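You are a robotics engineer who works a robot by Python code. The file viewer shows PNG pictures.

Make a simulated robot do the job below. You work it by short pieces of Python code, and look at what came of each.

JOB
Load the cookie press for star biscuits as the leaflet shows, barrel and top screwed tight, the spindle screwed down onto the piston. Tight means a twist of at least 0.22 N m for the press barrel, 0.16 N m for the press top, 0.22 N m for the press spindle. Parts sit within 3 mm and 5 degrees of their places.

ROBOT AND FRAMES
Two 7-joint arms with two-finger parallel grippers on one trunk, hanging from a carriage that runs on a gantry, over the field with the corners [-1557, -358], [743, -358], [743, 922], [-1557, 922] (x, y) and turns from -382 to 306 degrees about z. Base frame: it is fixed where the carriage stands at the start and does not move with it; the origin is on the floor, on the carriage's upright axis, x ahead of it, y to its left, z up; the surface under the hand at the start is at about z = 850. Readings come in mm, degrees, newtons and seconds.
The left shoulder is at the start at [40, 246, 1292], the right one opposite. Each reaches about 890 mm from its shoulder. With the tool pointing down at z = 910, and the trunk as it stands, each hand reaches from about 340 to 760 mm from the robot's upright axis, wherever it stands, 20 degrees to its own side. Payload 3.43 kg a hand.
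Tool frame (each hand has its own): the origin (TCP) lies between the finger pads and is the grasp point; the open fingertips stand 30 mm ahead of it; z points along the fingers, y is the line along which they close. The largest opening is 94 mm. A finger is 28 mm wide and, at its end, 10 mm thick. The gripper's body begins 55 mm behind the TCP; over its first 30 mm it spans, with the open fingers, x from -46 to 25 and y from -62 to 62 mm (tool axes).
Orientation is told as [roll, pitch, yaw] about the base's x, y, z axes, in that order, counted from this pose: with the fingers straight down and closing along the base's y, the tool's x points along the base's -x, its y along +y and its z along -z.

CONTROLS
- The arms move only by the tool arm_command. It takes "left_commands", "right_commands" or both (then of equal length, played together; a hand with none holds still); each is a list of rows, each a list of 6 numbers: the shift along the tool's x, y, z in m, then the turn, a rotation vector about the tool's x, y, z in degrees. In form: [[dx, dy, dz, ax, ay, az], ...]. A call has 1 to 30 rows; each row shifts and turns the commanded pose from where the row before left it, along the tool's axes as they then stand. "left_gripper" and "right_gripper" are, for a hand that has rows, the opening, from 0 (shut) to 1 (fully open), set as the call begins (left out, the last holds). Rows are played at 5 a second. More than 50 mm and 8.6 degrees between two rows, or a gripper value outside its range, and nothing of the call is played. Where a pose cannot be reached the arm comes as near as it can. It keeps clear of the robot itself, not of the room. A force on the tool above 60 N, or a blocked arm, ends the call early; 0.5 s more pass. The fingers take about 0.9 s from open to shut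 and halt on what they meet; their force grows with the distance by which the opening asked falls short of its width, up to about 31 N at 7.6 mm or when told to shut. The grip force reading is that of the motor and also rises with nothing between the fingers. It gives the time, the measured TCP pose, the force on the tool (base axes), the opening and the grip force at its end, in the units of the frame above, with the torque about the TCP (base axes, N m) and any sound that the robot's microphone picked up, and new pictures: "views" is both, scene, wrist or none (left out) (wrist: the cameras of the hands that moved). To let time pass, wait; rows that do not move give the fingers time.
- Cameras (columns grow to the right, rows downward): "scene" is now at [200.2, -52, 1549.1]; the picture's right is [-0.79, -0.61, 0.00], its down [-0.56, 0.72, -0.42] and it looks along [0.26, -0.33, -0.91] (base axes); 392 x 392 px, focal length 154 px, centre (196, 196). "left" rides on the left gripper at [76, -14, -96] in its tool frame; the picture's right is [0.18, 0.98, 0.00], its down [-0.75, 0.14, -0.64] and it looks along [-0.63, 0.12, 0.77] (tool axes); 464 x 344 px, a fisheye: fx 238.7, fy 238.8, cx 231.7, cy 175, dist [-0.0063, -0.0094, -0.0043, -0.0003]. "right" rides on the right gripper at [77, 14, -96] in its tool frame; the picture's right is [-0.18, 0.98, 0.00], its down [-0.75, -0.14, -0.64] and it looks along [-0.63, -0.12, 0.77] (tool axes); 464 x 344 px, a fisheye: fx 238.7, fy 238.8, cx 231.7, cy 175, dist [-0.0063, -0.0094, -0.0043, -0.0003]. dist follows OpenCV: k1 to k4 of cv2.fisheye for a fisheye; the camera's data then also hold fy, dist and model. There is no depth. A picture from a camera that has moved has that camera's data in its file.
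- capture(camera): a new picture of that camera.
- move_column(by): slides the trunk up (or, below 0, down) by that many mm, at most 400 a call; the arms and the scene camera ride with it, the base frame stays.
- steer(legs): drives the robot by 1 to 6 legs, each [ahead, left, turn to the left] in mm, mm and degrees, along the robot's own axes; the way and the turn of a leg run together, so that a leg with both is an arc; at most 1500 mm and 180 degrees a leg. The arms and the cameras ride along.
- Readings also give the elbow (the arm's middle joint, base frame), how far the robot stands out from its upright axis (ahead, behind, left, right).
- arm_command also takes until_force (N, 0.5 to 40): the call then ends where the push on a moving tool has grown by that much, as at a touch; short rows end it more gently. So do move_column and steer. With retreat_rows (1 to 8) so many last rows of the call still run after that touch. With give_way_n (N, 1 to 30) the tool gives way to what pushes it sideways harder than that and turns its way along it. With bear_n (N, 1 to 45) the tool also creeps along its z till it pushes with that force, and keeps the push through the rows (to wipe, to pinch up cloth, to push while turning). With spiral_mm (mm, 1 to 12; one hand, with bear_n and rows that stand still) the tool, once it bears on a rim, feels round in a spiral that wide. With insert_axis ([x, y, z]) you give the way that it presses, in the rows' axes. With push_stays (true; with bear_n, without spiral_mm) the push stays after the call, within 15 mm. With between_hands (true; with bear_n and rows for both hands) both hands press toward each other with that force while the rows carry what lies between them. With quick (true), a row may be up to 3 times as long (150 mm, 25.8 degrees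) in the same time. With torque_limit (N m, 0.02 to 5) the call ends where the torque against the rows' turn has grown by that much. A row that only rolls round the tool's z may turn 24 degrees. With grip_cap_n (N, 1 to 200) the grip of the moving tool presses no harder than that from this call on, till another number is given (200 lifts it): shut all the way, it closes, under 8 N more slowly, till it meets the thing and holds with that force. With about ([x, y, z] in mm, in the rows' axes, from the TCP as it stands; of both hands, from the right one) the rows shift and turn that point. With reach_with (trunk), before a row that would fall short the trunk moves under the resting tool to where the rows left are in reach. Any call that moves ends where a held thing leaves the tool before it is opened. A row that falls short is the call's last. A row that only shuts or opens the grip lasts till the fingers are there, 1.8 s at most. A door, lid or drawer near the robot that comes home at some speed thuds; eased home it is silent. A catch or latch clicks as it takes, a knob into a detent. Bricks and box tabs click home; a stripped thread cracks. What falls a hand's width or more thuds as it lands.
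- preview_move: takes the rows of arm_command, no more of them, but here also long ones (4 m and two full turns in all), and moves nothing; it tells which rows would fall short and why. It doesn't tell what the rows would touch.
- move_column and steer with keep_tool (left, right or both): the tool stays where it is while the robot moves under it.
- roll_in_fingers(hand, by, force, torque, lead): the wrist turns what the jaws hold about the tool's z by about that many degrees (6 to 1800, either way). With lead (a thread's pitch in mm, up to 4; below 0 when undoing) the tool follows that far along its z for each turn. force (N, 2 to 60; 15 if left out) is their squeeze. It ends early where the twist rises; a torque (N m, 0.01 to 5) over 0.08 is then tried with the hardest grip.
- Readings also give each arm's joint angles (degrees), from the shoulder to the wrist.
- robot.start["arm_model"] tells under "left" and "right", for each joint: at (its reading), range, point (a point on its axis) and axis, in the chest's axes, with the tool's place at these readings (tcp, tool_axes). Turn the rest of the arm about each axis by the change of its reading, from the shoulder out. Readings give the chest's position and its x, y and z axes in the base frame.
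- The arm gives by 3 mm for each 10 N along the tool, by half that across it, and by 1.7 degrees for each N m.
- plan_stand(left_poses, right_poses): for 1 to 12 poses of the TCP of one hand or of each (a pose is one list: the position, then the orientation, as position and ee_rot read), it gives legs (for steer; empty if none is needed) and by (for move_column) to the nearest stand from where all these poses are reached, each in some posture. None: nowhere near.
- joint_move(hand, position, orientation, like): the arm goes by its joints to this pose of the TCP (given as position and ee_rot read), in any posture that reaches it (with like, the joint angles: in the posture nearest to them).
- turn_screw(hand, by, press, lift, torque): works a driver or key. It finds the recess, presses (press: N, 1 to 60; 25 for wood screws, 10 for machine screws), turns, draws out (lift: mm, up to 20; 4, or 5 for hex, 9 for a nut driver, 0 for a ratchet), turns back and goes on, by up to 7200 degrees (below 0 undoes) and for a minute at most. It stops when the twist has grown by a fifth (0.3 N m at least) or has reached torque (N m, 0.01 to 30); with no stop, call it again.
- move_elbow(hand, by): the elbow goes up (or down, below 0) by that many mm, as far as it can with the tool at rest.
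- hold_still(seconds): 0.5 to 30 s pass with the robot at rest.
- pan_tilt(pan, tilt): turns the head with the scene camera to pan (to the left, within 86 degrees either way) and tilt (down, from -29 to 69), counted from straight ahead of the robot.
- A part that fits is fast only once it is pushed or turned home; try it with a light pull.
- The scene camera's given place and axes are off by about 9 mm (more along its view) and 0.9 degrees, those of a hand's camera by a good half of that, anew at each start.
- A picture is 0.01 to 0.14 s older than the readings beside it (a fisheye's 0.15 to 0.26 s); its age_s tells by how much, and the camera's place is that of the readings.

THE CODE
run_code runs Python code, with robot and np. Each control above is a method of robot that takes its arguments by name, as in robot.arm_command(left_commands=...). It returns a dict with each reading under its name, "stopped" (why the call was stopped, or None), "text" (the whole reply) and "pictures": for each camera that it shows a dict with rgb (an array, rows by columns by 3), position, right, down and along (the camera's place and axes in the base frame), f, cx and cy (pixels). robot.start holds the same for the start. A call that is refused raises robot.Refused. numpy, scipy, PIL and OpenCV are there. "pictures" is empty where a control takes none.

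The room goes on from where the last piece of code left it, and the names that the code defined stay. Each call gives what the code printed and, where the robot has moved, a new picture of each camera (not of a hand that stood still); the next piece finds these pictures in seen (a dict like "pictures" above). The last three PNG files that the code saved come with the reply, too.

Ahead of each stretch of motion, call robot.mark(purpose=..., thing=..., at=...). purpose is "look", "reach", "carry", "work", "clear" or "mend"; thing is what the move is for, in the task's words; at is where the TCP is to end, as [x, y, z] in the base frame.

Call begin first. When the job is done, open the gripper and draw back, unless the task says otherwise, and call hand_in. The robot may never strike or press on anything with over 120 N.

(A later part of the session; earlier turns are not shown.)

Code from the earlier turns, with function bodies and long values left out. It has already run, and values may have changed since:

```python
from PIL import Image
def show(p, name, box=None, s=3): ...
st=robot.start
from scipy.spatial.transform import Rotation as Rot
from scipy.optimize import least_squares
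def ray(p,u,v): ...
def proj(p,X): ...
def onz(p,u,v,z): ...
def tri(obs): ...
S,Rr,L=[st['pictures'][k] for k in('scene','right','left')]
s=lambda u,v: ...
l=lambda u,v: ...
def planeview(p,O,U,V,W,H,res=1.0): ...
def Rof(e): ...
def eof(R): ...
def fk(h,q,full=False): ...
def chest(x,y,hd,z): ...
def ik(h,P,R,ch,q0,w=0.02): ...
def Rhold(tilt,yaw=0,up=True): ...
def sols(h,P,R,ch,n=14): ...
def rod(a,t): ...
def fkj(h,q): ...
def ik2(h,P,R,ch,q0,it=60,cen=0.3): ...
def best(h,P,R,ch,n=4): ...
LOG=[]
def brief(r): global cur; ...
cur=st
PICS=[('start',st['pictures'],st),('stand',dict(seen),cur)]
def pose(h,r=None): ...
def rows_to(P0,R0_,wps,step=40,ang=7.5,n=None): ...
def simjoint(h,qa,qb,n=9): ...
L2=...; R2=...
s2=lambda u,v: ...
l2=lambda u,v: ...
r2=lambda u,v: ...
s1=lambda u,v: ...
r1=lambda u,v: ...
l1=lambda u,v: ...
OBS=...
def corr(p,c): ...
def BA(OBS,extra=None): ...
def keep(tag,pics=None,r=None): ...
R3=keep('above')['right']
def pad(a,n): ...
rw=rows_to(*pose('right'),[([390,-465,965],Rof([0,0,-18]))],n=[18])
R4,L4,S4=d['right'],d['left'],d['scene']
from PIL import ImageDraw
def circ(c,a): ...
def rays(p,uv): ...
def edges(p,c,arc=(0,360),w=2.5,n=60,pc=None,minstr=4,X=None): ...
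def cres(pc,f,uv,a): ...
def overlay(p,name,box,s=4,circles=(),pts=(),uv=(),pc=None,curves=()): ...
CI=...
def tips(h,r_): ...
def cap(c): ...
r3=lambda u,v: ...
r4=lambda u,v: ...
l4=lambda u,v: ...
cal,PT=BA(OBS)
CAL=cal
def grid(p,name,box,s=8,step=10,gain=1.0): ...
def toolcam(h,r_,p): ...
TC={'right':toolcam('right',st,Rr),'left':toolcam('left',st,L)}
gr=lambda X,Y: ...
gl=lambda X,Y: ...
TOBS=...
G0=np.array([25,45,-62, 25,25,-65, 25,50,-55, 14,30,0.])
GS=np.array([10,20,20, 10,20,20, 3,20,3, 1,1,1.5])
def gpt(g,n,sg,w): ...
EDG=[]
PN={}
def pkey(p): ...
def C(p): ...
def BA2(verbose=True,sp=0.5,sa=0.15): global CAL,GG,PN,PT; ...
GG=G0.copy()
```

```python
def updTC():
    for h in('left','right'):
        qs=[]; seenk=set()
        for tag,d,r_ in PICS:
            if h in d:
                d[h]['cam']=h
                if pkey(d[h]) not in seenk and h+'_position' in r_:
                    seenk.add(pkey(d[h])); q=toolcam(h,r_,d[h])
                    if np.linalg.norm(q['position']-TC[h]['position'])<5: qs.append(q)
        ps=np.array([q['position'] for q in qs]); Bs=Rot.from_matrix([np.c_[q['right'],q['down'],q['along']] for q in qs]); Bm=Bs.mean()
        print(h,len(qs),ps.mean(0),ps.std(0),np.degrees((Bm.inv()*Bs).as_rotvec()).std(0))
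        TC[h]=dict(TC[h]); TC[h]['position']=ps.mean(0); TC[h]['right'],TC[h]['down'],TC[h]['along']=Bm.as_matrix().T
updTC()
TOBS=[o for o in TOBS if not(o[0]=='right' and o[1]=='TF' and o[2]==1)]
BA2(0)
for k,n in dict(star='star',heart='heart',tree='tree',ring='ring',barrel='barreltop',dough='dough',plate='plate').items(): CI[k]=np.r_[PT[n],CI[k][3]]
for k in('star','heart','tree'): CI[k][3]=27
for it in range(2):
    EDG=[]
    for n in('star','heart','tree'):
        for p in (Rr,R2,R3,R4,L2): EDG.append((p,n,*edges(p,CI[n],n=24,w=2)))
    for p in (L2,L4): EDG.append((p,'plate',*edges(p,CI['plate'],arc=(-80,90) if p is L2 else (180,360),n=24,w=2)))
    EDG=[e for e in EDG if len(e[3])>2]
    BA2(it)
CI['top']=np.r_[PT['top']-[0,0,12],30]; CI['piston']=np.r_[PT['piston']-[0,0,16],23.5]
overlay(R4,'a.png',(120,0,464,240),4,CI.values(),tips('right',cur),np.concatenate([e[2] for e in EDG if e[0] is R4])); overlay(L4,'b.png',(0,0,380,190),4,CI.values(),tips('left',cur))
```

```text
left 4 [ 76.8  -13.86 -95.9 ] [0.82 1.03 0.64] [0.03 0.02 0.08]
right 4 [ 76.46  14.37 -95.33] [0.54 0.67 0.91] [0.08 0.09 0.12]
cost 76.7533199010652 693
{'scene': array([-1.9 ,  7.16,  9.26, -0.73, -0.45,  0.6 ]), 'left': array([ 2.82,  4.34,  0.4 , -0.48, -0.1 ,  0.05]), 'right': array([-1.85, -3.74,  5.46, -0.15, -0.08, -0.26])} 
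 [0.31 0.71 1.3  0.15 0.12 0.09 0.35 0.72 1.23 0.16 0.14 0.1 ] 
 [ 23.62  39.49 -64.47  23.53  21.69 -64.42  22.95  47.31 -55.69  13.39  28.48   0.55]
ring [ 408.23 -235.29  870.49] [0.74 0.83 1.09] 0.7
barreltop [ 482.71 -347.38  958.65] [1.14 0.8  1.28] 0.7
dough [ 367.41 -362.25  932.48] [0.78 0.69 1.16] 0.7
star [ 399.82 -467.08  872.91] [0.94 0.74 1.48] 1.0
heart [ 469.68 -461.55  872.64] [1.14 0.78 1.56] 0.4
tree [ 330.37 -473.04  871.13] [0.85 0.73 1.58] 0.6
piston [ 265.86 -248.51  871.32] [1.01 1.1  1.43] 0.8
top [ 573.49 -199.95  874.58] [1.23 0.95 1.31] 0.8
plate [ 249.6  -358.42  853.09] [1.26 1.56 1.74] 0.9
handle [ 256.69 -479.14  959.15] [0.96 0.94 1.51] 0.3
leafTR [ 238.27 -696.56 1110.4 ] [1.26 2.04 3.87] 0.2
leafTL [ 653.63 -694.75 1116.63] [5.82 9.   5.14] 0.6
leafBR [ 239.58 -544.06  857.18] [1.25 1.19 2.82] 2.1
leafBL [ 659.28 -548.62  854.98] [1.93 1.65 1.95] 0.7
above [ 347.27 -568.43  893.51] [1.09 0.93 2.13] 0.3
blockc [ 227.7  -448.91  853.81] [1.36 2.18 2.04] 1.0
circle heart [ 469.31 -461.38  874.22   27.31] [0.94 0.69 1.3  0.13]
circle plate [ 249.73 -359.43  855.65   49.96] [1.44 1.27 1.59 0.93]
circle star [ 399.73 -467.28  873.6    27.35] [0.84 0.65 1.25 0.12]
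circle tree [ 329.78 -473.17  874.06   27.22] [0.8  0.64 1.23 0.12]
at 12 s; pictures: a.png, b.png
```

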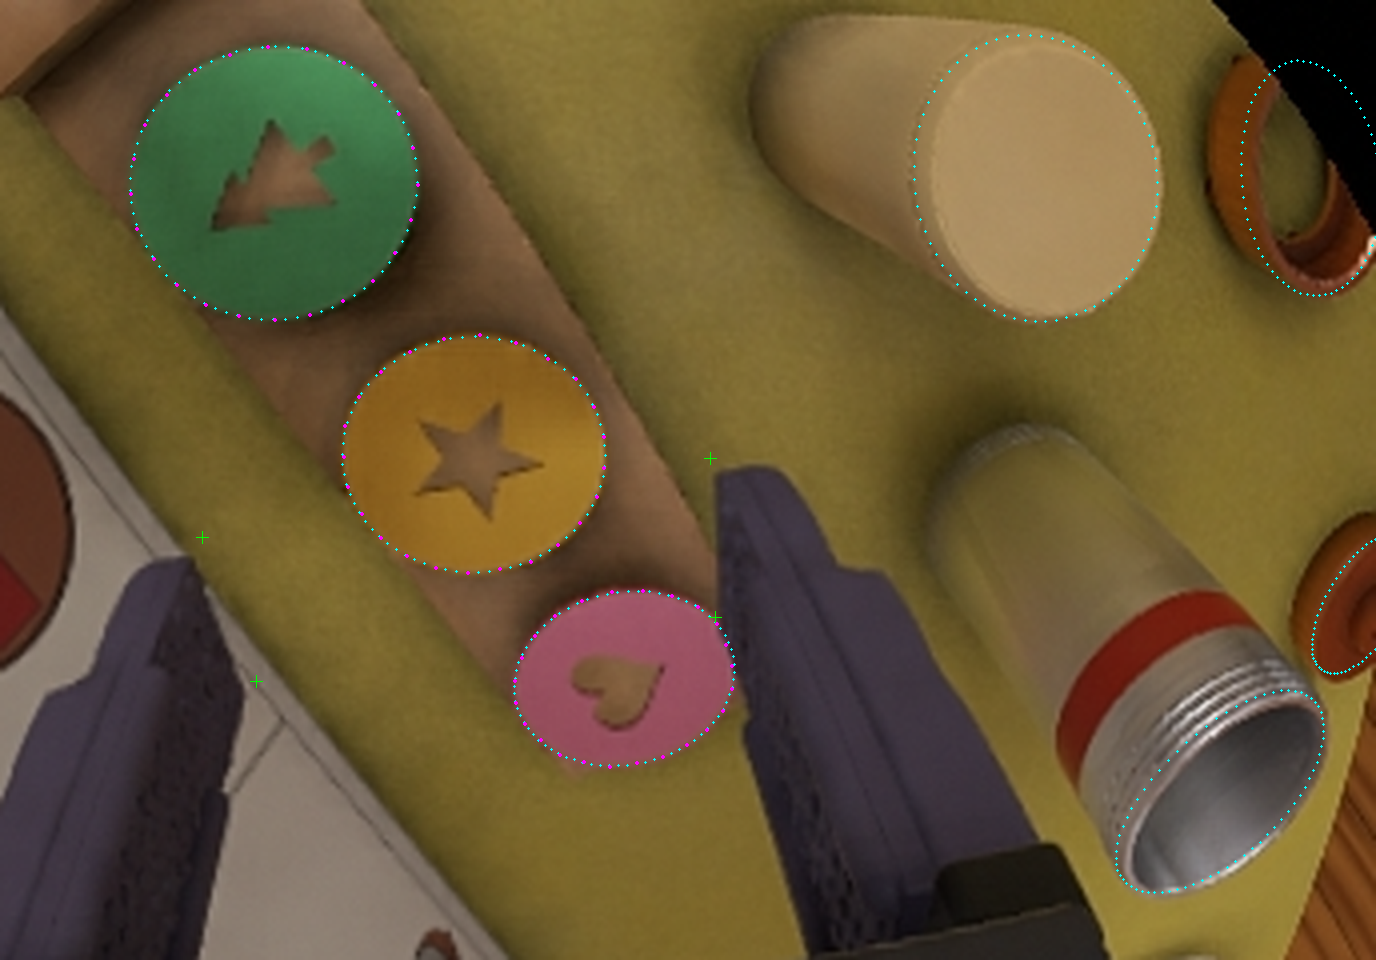

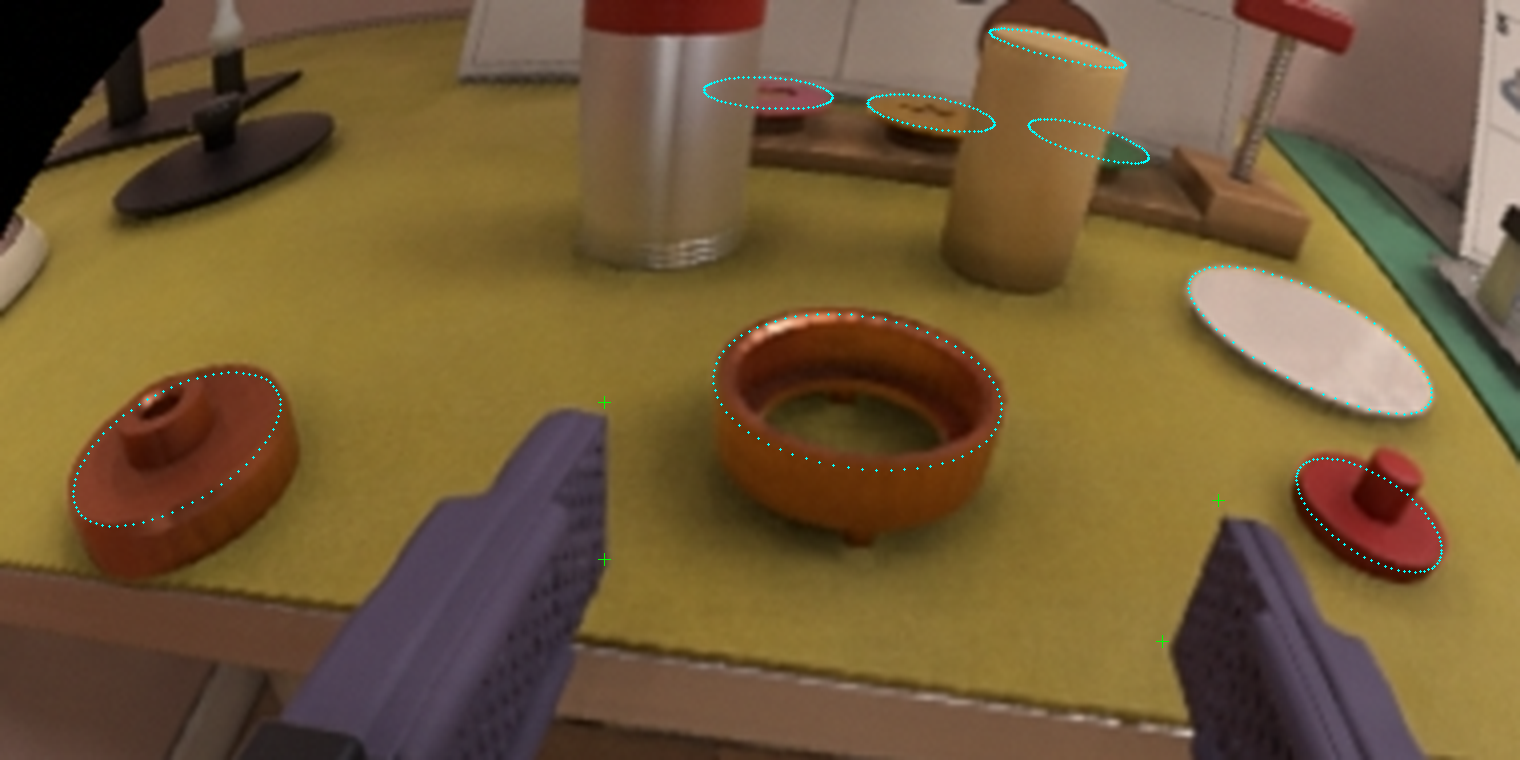

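```python
def apply(P,R,rows):
    P=P.copy();R=R.copy()
    for r_ in rows: P=P+R@np.array(r_[:3])*1000; R=R@Rot.from_rotvec(np.radians(r_[3:])).as_matrix()
    return P,R
CMD={'right':apply(np.array([390,-440,1115.]),Rof([0,0,0]),rw),'left':pose('left')}
print(CMD['right'][0],eof(CMD['right'][1]))
def blend(h,k):
    P,R=CMD[h]; Pm,Rm=pose(h)
    CMD[h]=(P+k*(Pm-P),R@Rot.from_rotvec(k*Rot.from_matrix(R.T@Rm).as_rotvec()).as_matrix())
def rep(r_,hands=('left','right')):
    global cur; cur=r_; LOG.append(r_)
    print('t',r_['time_s'],'stopped:',r_['stopped'])
    for h in hands:
        print(' ',h,'P',r_[h+'_position'],'rot',r_[h+'_ee_rot'],'F',r_[h+'_ft_force'],'T',r_[h+'_wrist_torque'],'w',r_[h+'_width'],'g',r_[h+'_gripper_force'],'q',r_[h+'_joint angles'])
    std=('time_s','left','right','trunk','robot x','stands','chest','head')
    for ln in r_['text'].split('\n'):
        if not ln.startswith(std) or 'mean' in ln: print('  >',ln)
    return r_
def move(h,wps,grip=None,step=40,ang=7.5,n=None,still=0,k=0.25,**kw):
    rows=rows_to(*CMD[h],wps,step,ang,n)+[[0.]*6]*still
    a={h+'_commands':rows}
    if grip is not None: a[h+'_gripper']=grip
    r_=rep(robot.arm_command(**a,**kw),(h,))
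    CMD[h]=apply(*CMD[h],rows)
    print('  read-cmd',pose(h)[0]-CMD[h][0],np.degrees(Rot.from_matrix(pose(h)[1]@CMD[h][1].T).as_rotvec()))
    blend(h,1 if r_['stopped'] else k)
    return r_
def stay(h,grip=None,n=1,**kw):
    a={h+'_commands':[[0.]*6]*n}
    if grip is not None: a[h+'_gripper']=grip
    return rep(robot.arm_command(**a,**kw),(h,))
blend('right',0.3)
robot.mark(purpose='reach',thing='star disc',at=[399.7,-467.3,899])
move('right',[([399.7,-467.3,925],Rof([0,0,-18])),([399.7,-467.3,899],Rof([0,0,-18]))],grip=0.72,n=[2,2])
```

```text
[ 389.62 -465.95  964.08] [ -0.44   0.07 -17.9 ]
t 13.0 stopped: None
  right P [401.6, -467.1, 899.0] rot [0.0, -0.2, -17.8] F [1.0, 0.2, 0.2] T [0.01, 0.02, -0.02] w 67.9 g 0.0 q [83.2, 50.9, -121.0, 91.7, -53.7, -5.4, 129.8]
  read-cmd [1.9 0.2 0. ] [-0.06 -0.19  0.2 ]
at 13 s; pictures: scene, right
```

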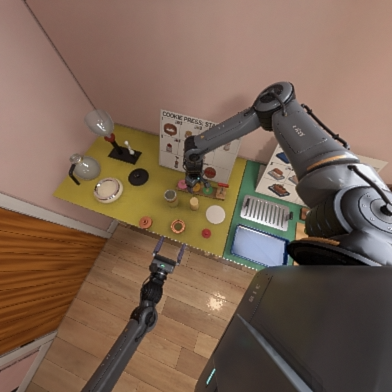

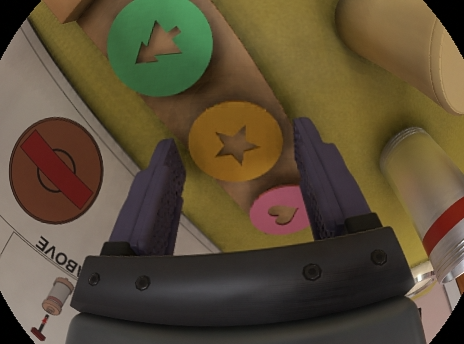

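```python
R6=keep('atdisc')['right']
def TCc(h,p): 
    q=corr(TC[h],CAL[h]); q['rgb']=p['rgb']; return q
def fitc(p,pc,c0,free=(0,1,2),arcs=((0,360),),ws=(5,2,1.5),n=60):
    c=np.array(c0,float); free=list(free)
    for w in ws:
        es=[edges(p,c,arc=a,w=w,n=n,pc=pc) for a in arcs]; uv=np.concatenate([e[0] for e in es]); a=np.concatenate([e[1] for e in es])
        def f(x):
            cc=c.copy(); cc[free]=x; return cres(pc,lambda a:circ(cc,a),uv,a)
        o=least_squares(f,c[free],loss='cauchy',f_scale=0.4); c[free]=o.x
    print('  fit',c,'n',len(a),'med res',np.median(np.abs(o.fun)).round(2))
    return c,uv
tc=TCc('right',R6)
c0=np.r_[onz(tc,236,143,27),27.3]; print(c0)
c,uv=fitc(R6,tc,c0)
cb,uvb=fitc(R6,C(R6),CI['star'])
ct,uvb=fitc(R6,C(R6),CI['tree'],arcs=((-120,120),))
w=cur['right_width']
overlay(R6,'a.png',(130,80,350,230),6,[c],[gpt(GG,n,s_,w) for n in('TN','TF') for s_ in(-1,1)],uv,pc=tc)
```

```text
[ 3.57  1.06 27.   27.3 ]
  fit [ 2.6   0.36 26.11 27.3 ] n 60 med res 0.13
  fit [ 398.81 -467.01  874.4    27.35] n 60 med res 0.13
  fit [ 329.09 -473.07  874.26   27.22] n 39 med res 0.12
at 13 s; pictures: a.png
```

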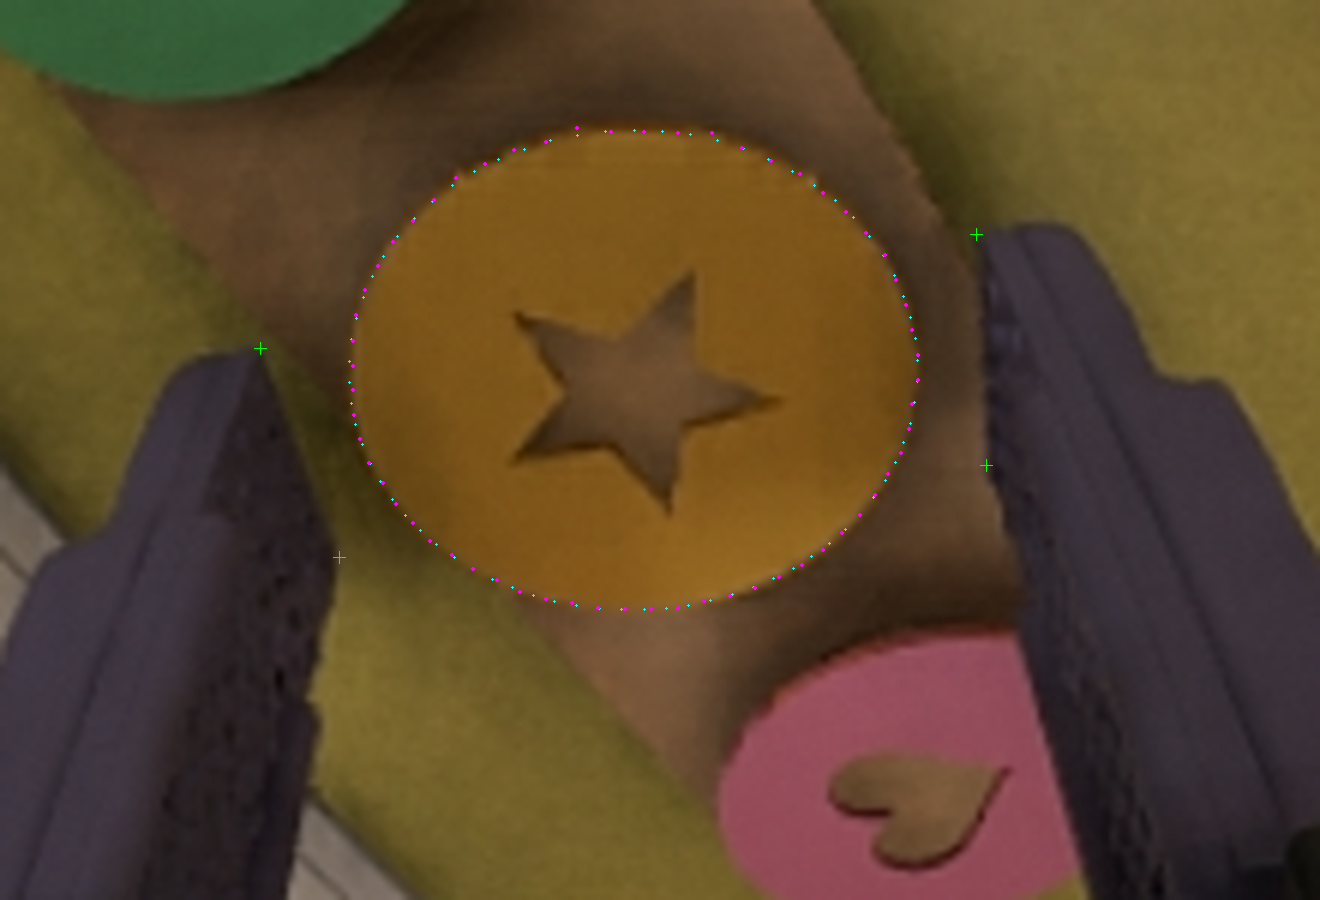

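```python
P,R=CMD['right']
move('right',[(P+R@[2.3,0.3,1.5],R)])
stay('right',grip=0,grip_cap_n=18,n=2)
p=cap('right'); c,uv=fitc(p,TCc('right',p),[0.3,0,24.6,27.3],arcs=((-50,50),(130,230)))
overlay(p,'a.png',(130,80,350,230),6,[c],[],uv,pc=TCc('right',p))
```

```text
t 13.5 stopped: None
  right P [398.8, -467.2, 897.0] rot [0.0, -0.1, -17.8] F [0.4, 0.2, 0.7] T [0.04, 0.01, 0.02] w 67.9 g 0.1 q [82.9, 51.1, -121.1, 92.0, -53.5, -5.7, 129.8]
  read-cmd [ 0.72 -0.94 -0.5 ] [-0.02 -0.05  0.15]
t 14.9 stopped: None
  right P [398.9, -467.3, 896.9] rot [0.1, -0.1, -18.1] F [-0.7, 0.3, -0.6] T [-0.03, 0.01, -0.01] w 53.0 g 16.8 q [82.9, 51.1, -120.9, 92.0, -53.5, -5.7, 130.2]
  > left_mean force: [-0.01, 0.27, 0.11]
  > right_mean force: [-0.06, -0.01, -0.06]
  fit [ 0.78  0.05 23.02 27.3 ] n 32 med res 0.24
at 15 s; pictures: scene, right, a.png
```

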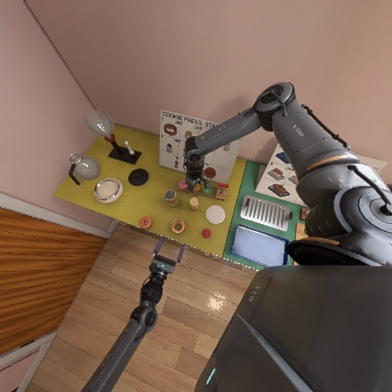

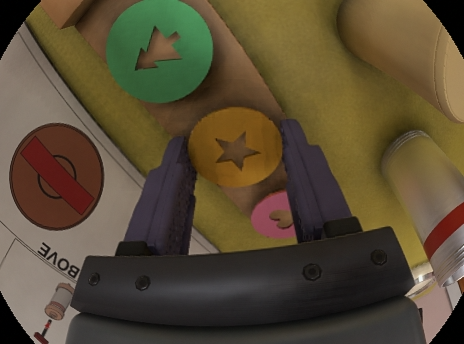

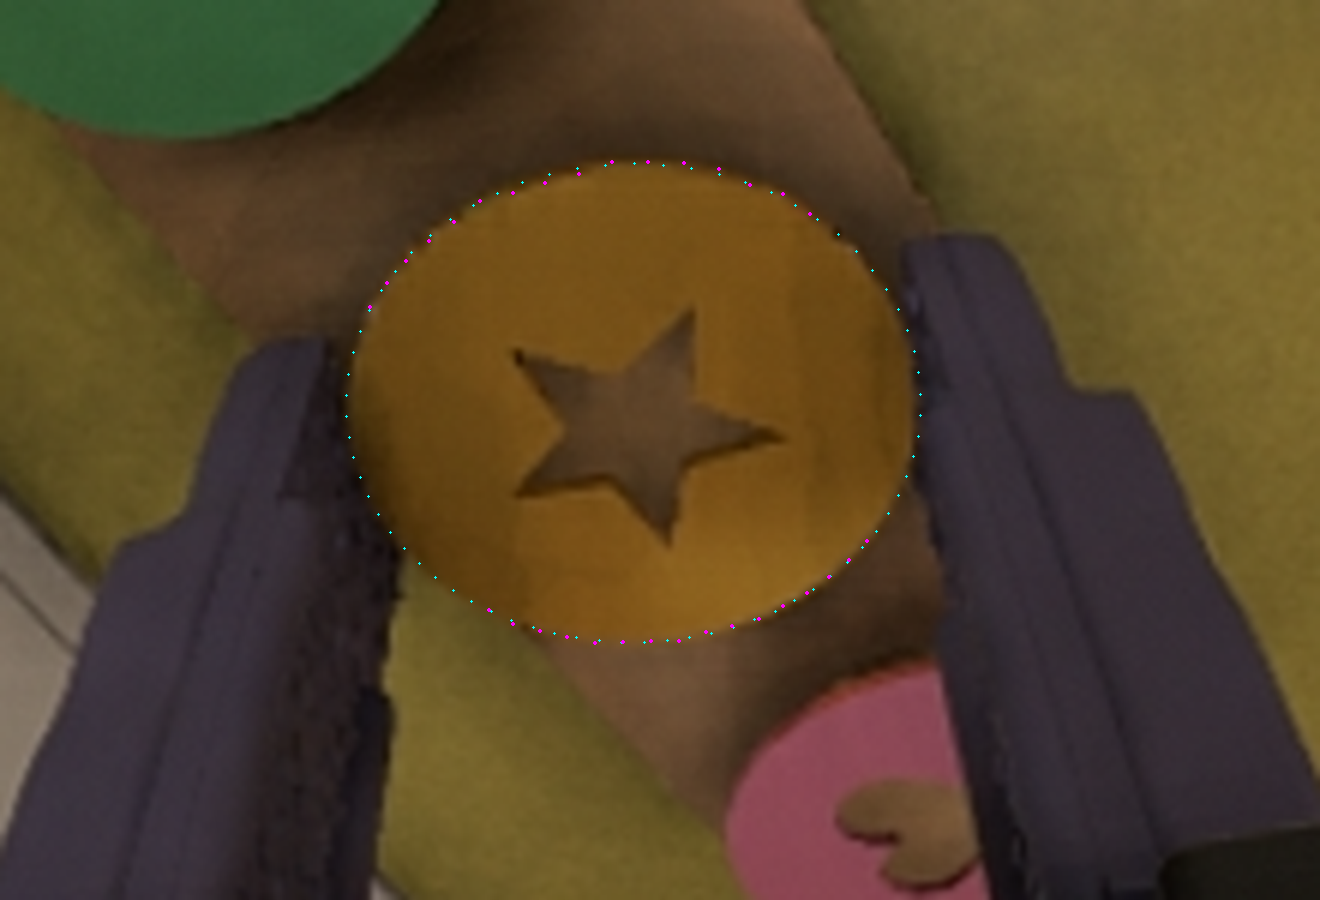

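```python
robot.mark(purpose='carry',thing='star disc',at=[408,-235,902])
P,R=CMD['right']
wps=[(P+[0,0,25],R),([399,-460,965],Rof([0,0,-10])),([401,-415,1000],Rof([0,0,12])),([406,-300,1000],Rof([0,0,58])),([408,-250,975],Rof([0,0,80])),([408,-235.5,935],Rof([0,0,90]))]
print(robot.preview_move(right_commands=rows_to(P,R,wps))['text'])
move('right',wps)
L7=cap('left')
```

```text
every row is in reach
t 19.0 stopped: None
  right P [407.6, -235.0, 934.3] rot [0.1, 0.0, 89.7] F [0.4, 0.6, -0.4] T [-0.01, -0.01, 0.0] w 53.0 g 16.2 q [88.6, 25.0, -123.6, 107.8, -57.4, -11.1, 62.1]
  read-cmd [-0.4  0.5 -0.7] [ 0.   0.1 -0.3]
at 19 s; pictures: scene, right
```

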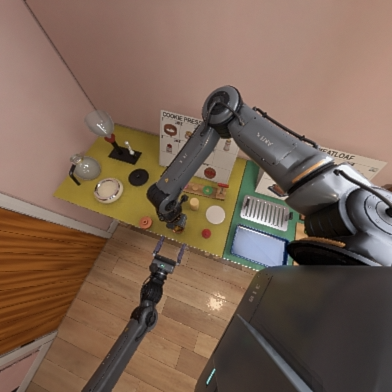

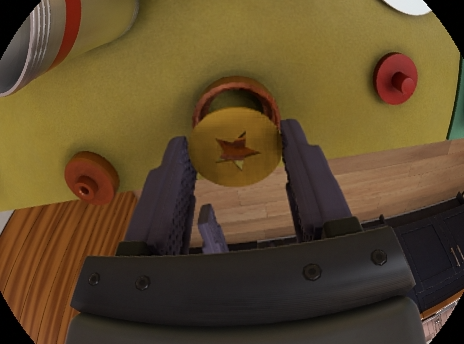

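```python
R7=keep('overring',{**seen,'left':L7})['right']
grid(R7,'a.png',(170,60,310,200),8); grid(L7,'b.png',(150,0,290,150),8); grid(R7,'c.png',(0,0,464,240),3,20)
```

```text
at 19 s; pictures: a.png, b.png, c.png
```

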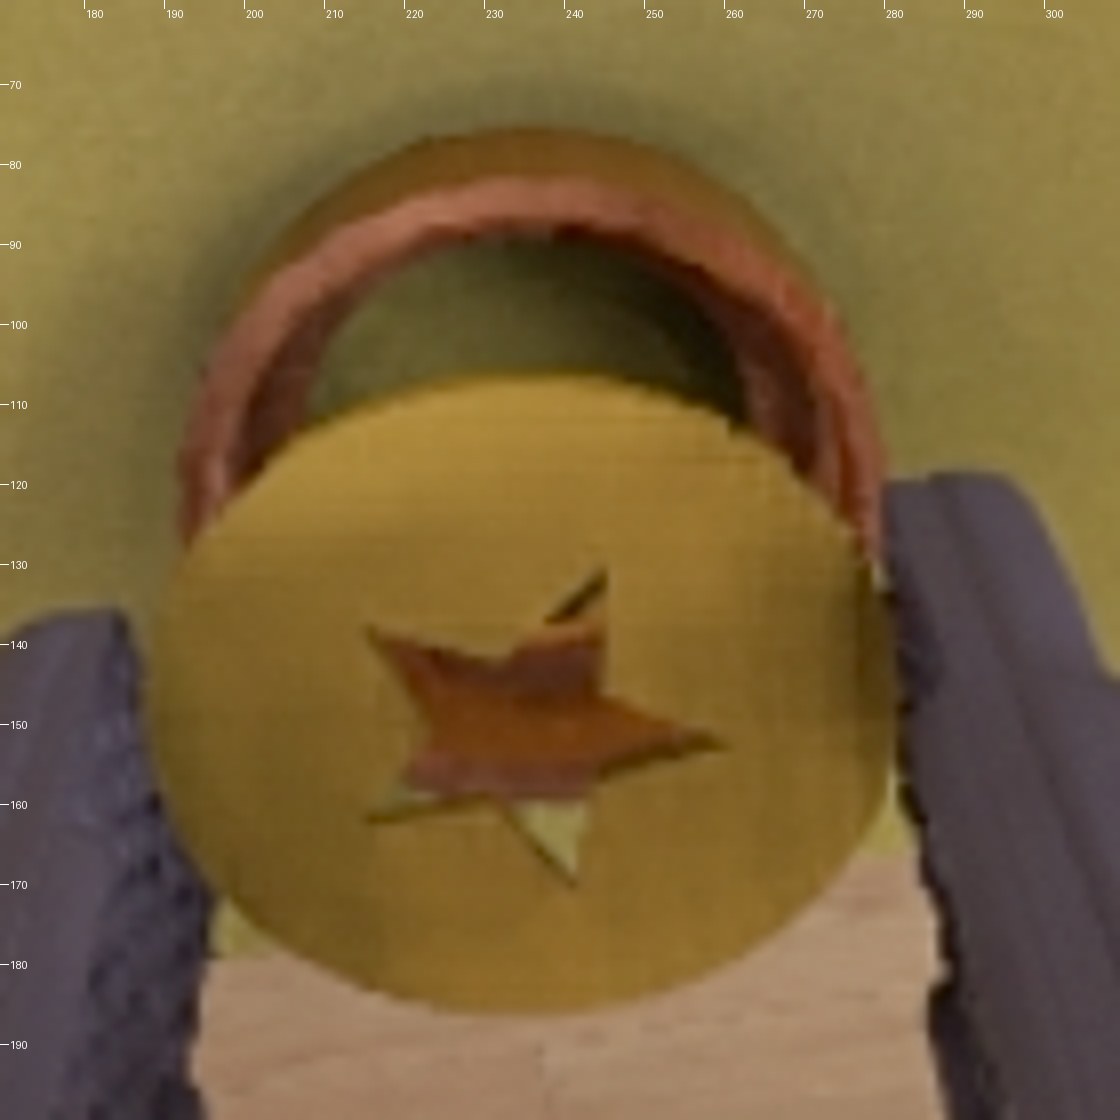

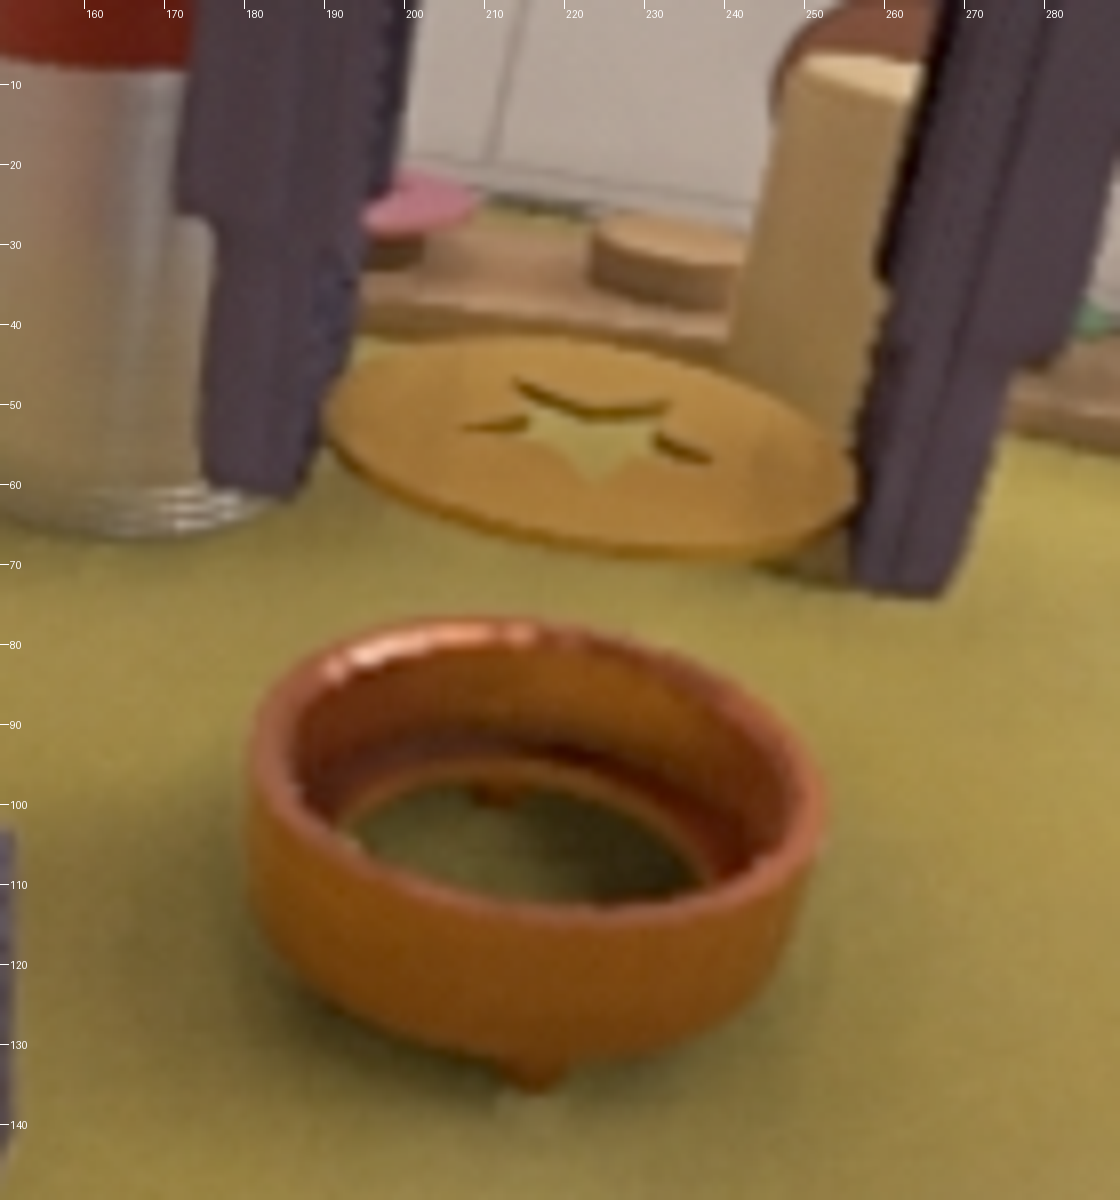

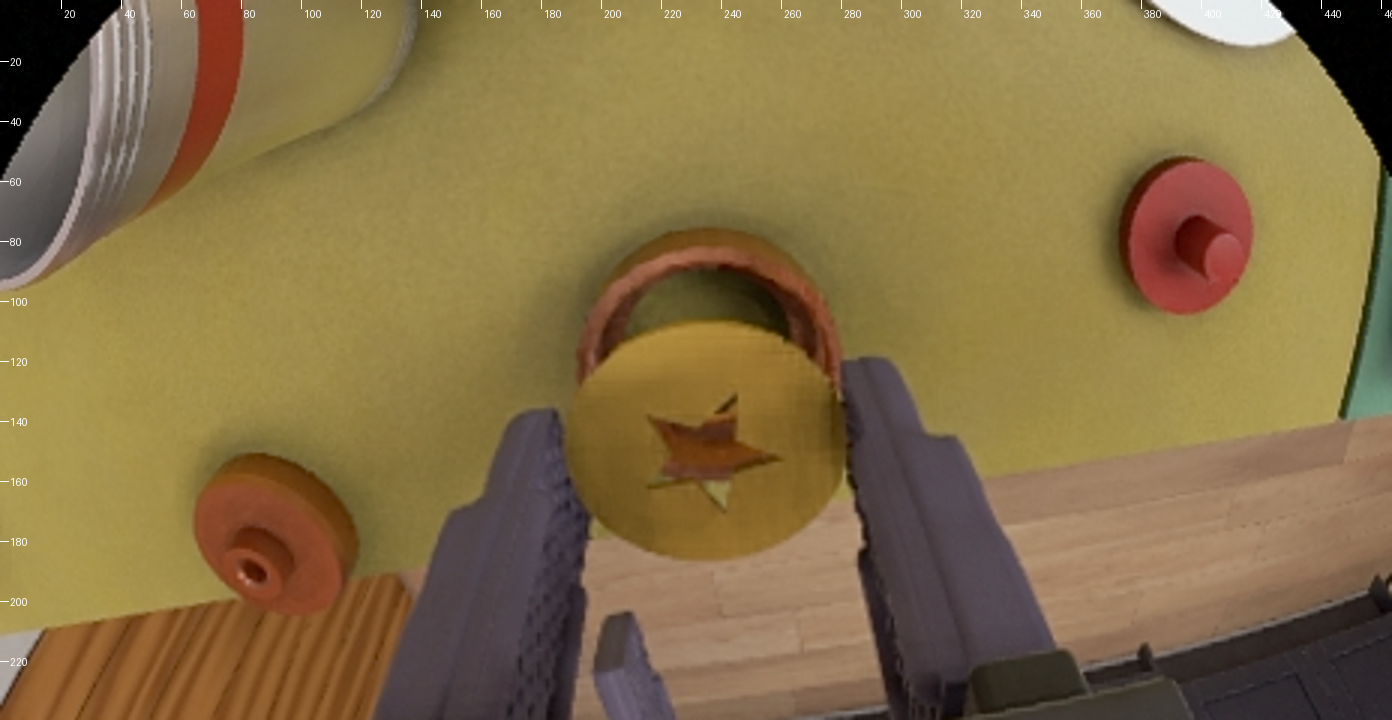

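```python
r7=lambda u,v:(R7,u/3-.5,v/3-.5)
OBS['top']+=[r7(253,571)]; OBS['piston']+=[r7(1222,255)]
for n,p,arcs in (('star',R6,(0,360)),('tree',R6,(-120,120))): EDG.append((p,n,*edges(p,CI[n],arc=arcs,n=30,w=3)))
EB=list(EDG)
CI['held']=np.array([407.8,-235.6,911,27.3]); CI['ring']=np.array([408.2,-235.3,871,33]); CI['ringin']=np.array([408.2,-235.3,871.5,28.5])
for it,w in enumerate((4,2,1.5)):
    EDG=list(EB)
    for p,n,arc in ((R7,'held',(20,160)),(R7,'held',(210,330)),(L7,'held',(200,340)),(L7,'held',(20,160)),
                    (R7,'ring',(170,215)),(R7,'ring',(325,370)),(R7,'ring',(75,105)),(L7,'ring',(170,370)),(L2,'ring',(0,360)),(R3,'ring',(-30,170))):
        EDG.append((p,n,*edges(p,CI[n],arc=arc,n=48,w=w if not(p is L7 and arc[0]==20) else 1.2)))
    EDG=[e for e in EDG if len(e[3])>1]
    BA2(it==2)
print(C(R7)['position']-R7['position'],PN[pkey(R7)],PN[pkey(L7)])
E=lambda p:np.concatenate([e[2] for e in EDG if e[0] is p])
CI['ringin'][:3]=CI['ring'][:3]
overlay(R7,'a.png',(170,60,310,200),8,[CI['held'],CI['ring'],CI['ringin']],[],E(R7)); overlay(L7,'b.png',(150,20,290,150),8,[CI['held'],CI['ring'],CI['ringin']],[],E(L7))
```

```text
cost 155.07980300679446 940
{'scene': array([-1.83,  6.53,  7.25, -0.77, -0.46,  0.53]), 'left': array([ 2.79,  6.02, -0.38, -0.35, -0.1 ,  0.08]), 'right': array([-1.84, -1.94,  4.49,  0.06, -0.06, -0.21])} 
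 [0.29 0.61 0.96 0.13 0.11 0.09 0.32 0.6  0.89 0.14 0.13 0.1 ] 
 [ 23.42  39.13 -66.38  23.33  21.49 -66.33  22.67  46.97 -57.6   13.3   26.33   0.33]
ring [ 408.5  -234.16  871.49] [0.54 0.71 0.86] 0.9
barreltop [ 482.84 -346.81  960.53] [0.97 0.69 1.08] 0.7
dough [ 367.65 -361.3   933.9 ] [0.56 0.56 1.02] 0.9
star [ 399.74 -466.37  874.59] [0.72 0.55 1.3 ] 1.4
heart [ 469.54 -460.82  874.33] [0.95 0.58 1.38] 0.5
tree [ 330.19 -472.32  873.11] [0.63 0.56 1.42] 0.6
piston [ 265.01 -250.25  869.96] [0.77 0.65 0.95] 1.0
top [ 573.34 -198.58  875.06] [0.99 0.81 0.93] 3.3
plate [ 249.45 -358.68  853.57] [1.11 1.46 1.58] 1.0
handle [ 256.81 -478.62  960.75] [0.77 0.84 1.32] 0.3
leafTR [ 238.61 -696.36 1112.01] [1.13 1.97 3.77] 0.2
leafTL [ 654.09 -694.75 1117.49] [5.65 8.75 4.86] 0.5
leafBR [ 239.47 -543.33  859.17] [1.09 1.08 2.7 ] 2.2
leafBL [ 659.37 -547.72  856.41] [1.62 1.45 1.71] 0.5
above [ 347.19 -567.75  895.27] [0.92 0.79 1.98] 0.3
blockc [ 227.69 -449.03  854.82] [1.21 2.07 1.87] 1.0
circle heart [ 469.1  -460.65  876.03   27.28] [0.68 0.47 1.03 0.12]
circle held [ 407.46 -235.41  910.33   27.73] [0.44 0.47 0.71 0.17]
circle plate [ 249.8  -359.66  856.4    49.95] [1.29 1.14 1.43 0.92]
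circle ring [ 407.53 -233.32  871.02   30.47] [0.45 0.44 0.78 0.17]
circle star [ 399.5  -466.53  875.63   27.37] [0.57 0.42 0.96 0.11]
circle tree [ 329.6  -472.47  876.06   27.19] [0.54 0.43 0.95 0.1 ]
[ 1.63  0.82 -4.76] [ 0.39 -0.25 -0.13  0.09 -0.02  0.12] [-0.09  0.57  0.44 -0.14 -0.05  0.02]
at 19 s; pictures: a.png, b.png
```

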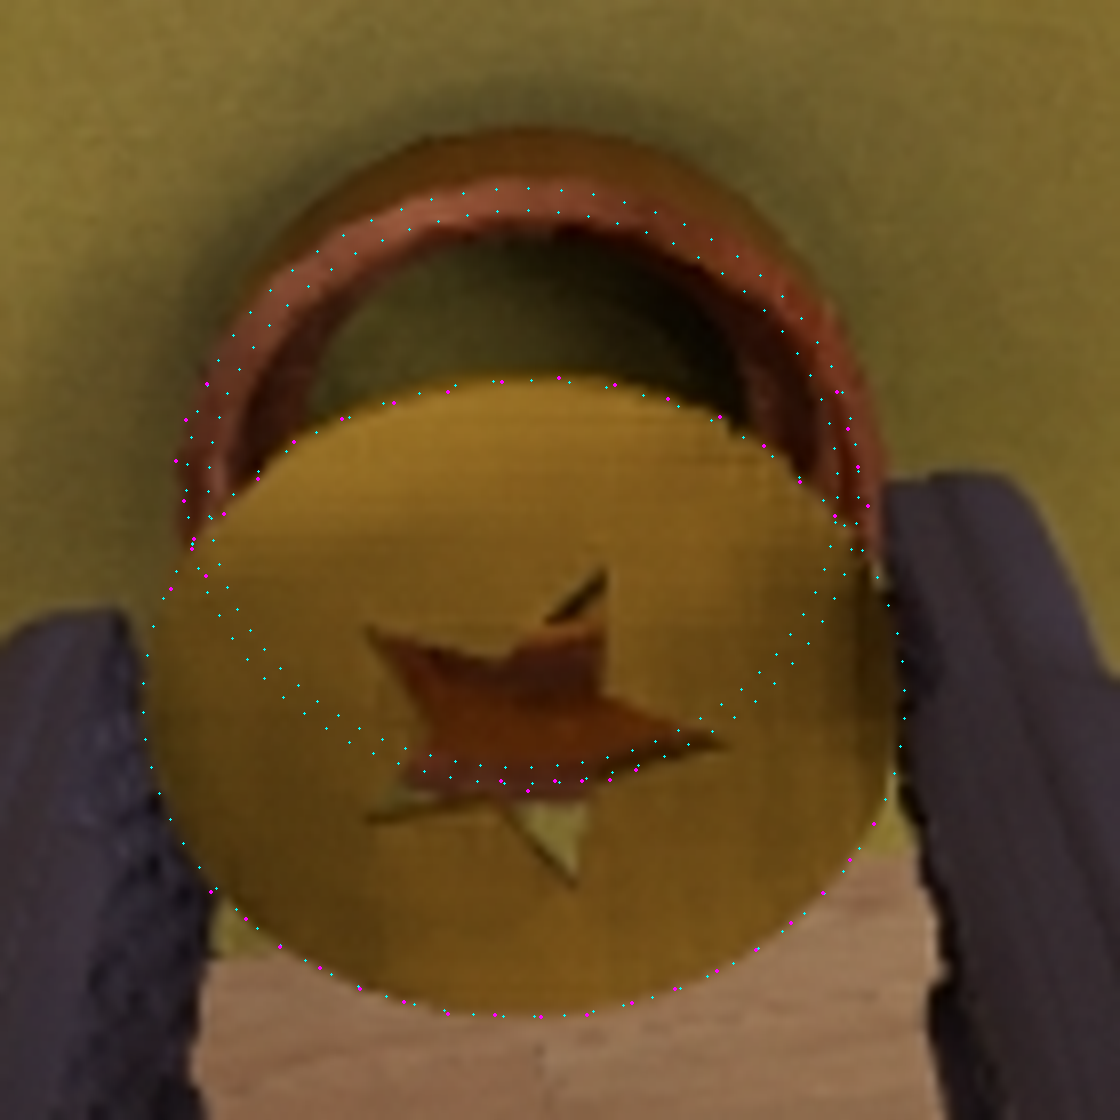

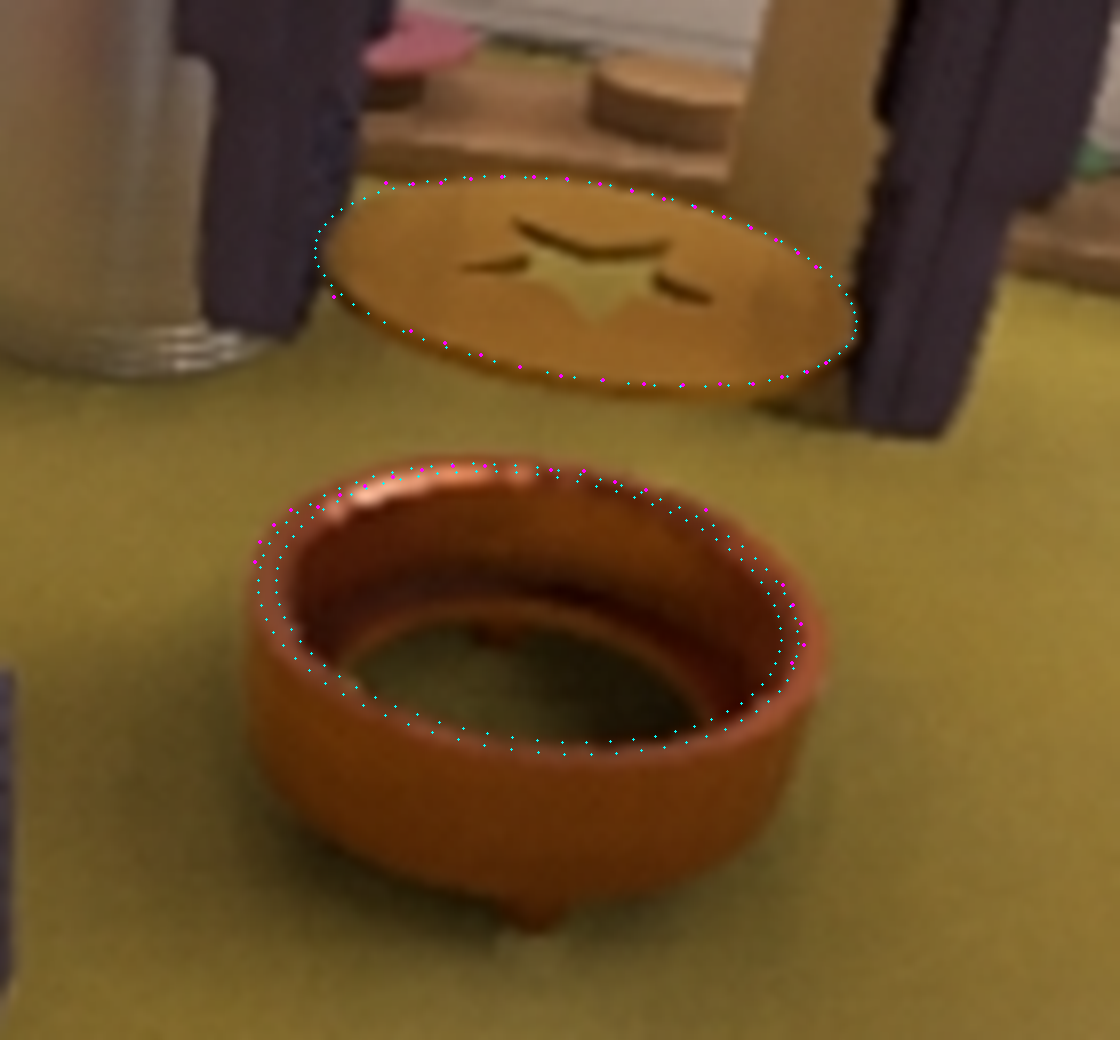

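```python
def hue(p):
    if 'hue' not in p:
        a=p['rgb'].astype(float); h=(a[...,0]-a[...,1])/(a[...,0]+a[...,1]+20)*300
        p['hue']=np.stack([h,h,h],-1)/1.7
    return {**p,'rgb':p['hue']}
OBS['piston']=OBS['piston'][-2:]; OBS['top']=OBS['top'][-3:]; OBS.pop('ring'); OBS['leafBR']=OBS['leafBR'][1:]
CI['ring']=np.array([408.3,-234.3,871,32.6]); CI['ringbot']=np.array([408.3,-234.3,852,32.6])
for it,w in enumerate((2.5,1.5,1.5)):
    EDG=list(EB)
    for p,n,arc in ((R7,'held',(20,160)),(R7,'held',(210,330)),(L7,'held',(220,330)),(L7,'held',(20,160))):
        EDG.append((p,n,*edges(p,CI[n],arc=arc,n=48,w=1.2)))
    for p,n,arc in ((R7,'ring',(165,200)),(R7,'ring',(335,365)),(R7,'ring',(78,98)),(L7,'ring',(170,365)),(L2,'ring',(180,360)),(R3,'ring',(-20,150)),
                    (R7,'ringbot',(230,320)),(L7,'ringbot',(20,75)),(L7,'ringbot',(105,160))):
        EDG.append((p,n,*edges(hue(p),CI[n],arc=arc,n=60,w=w+(2 if n=='ringbot' and it==0 else 0),minstr=2.5)))
    EDG=[e for e in EDG if len(e[3])>1]
    BA2(it==2)
print(PN[pkey(R7)],PN[pkey(L7)])
CI['ringin'][:3]=CI['ring'][:3]
overlay(R7,'a.png',(170,60,310,200),8,[CI['held'],CI['ring'],CI['ringin'],CI['ringbot']],[],E(R7)); overlay(L7,'b.png',(150,20,290,150),8,[CI['held'],CI['ring'],CI['ringin'],CI['ringbot']],[],E(L7))
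```

```text
cost 136.11653021624466 923
{'scene': array([-4.37,  7.13,  0.54, -0.74, -0.25,  0.43]), 'left': array([ 2.3 ,  7.71, -3.28, -0.22,  0.14, -0.04]), 'right': array([-1.69, -0.55,  1.66,  0.09, -0.08, -0.21])} 
 [0.31 0.75 1.23 0.13 0.12 0.09 0.33 0.73 1.15 0.14 0.13 0.1 ] 
 [ 23.03  39.95 -68.9   22.81  22.   -68.78  22.34  47.89 -59.98  13.41  24.58   0.8 ]
barreltop [ 482.6  -346.06  963.25] [1.03 0.71 1.33] 0.6
dough [ 367.31 -360.47  936.39] [0.66 0.61 1.3 ] 1.4
star [ 399.21 -465.83  877.31] [0.77 0.56 1.48] 1.7
heart [ 469.06 -460.29  877.05] [1.02 0.61 1.61] 0.4
tree [ 329.53 -471.67  876.43] [0.69 0.58 1.66] 0.6
piston [ 263.06 -251.1   871.13] [1.11 0.73 0.96] 0.4
top [ 573.53 -196.24  875.05] [1.35 0.96 1.02] 1.6
plate [ 247.96 -358.89  855.68] [1.21 1.53 1.67] 1.2
handle [ 256.21 -478.26  964.29] [0.83 0.85 1.54] 0.4
leafTR [ 237.4  -694.15 1118.66] [1.18 2.01 3.93] 0.2
leafTL [ 657.19 -698.58 1118.17] [5.8  8.86 4.83] 0.3
leafBR [ 239.2  -542.52  860.92] [1.09 1.08 2.41] 0.1
leafBL [ 660.53 -547.8   857.28] [1.67 1.54 1.87] 0.7
above [ 346.37 -567.12  898.75] [0.97 0.8  2.12] 0.3
blockc [ 226.56 -449.09  857.75] [1.29 2.1  1.99] 0.9
circle heart [ 468.5  -460.12  878.99   27.28] [0.76 0.5  1.3  0.12]
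circle held [ 407.29 -234.74  910.91   28.23] [0.47 0.53 0.85 0.21]
circle plate [ 248.18 -360.16  858.64   50.38] [1.38 1.19 1.53 0.95]
circle ring [ 405.76 -231.91  871.93   32.  ] [0.5  0.51 0.95 0.29]
circle ringbot [ 406.58 -232.19  851.32   31.5 ] [0.51 0.54 1.21 0.46]
circle star [ 398.81 -465.95  878.79   27.35] [0.64 0.44 1.23 0.11]
circle tree [ 328.94 -471.83  879.41   27.16] [0.61 0.45 1.22 0.1 ]
[ 0.43 -0.34 -0.11  0.12  0.03  0.  ] [-0.18  0.85  0.31 -0.14  0.08 -0.14]
at 19 s; pictures: a.png, b.png
```

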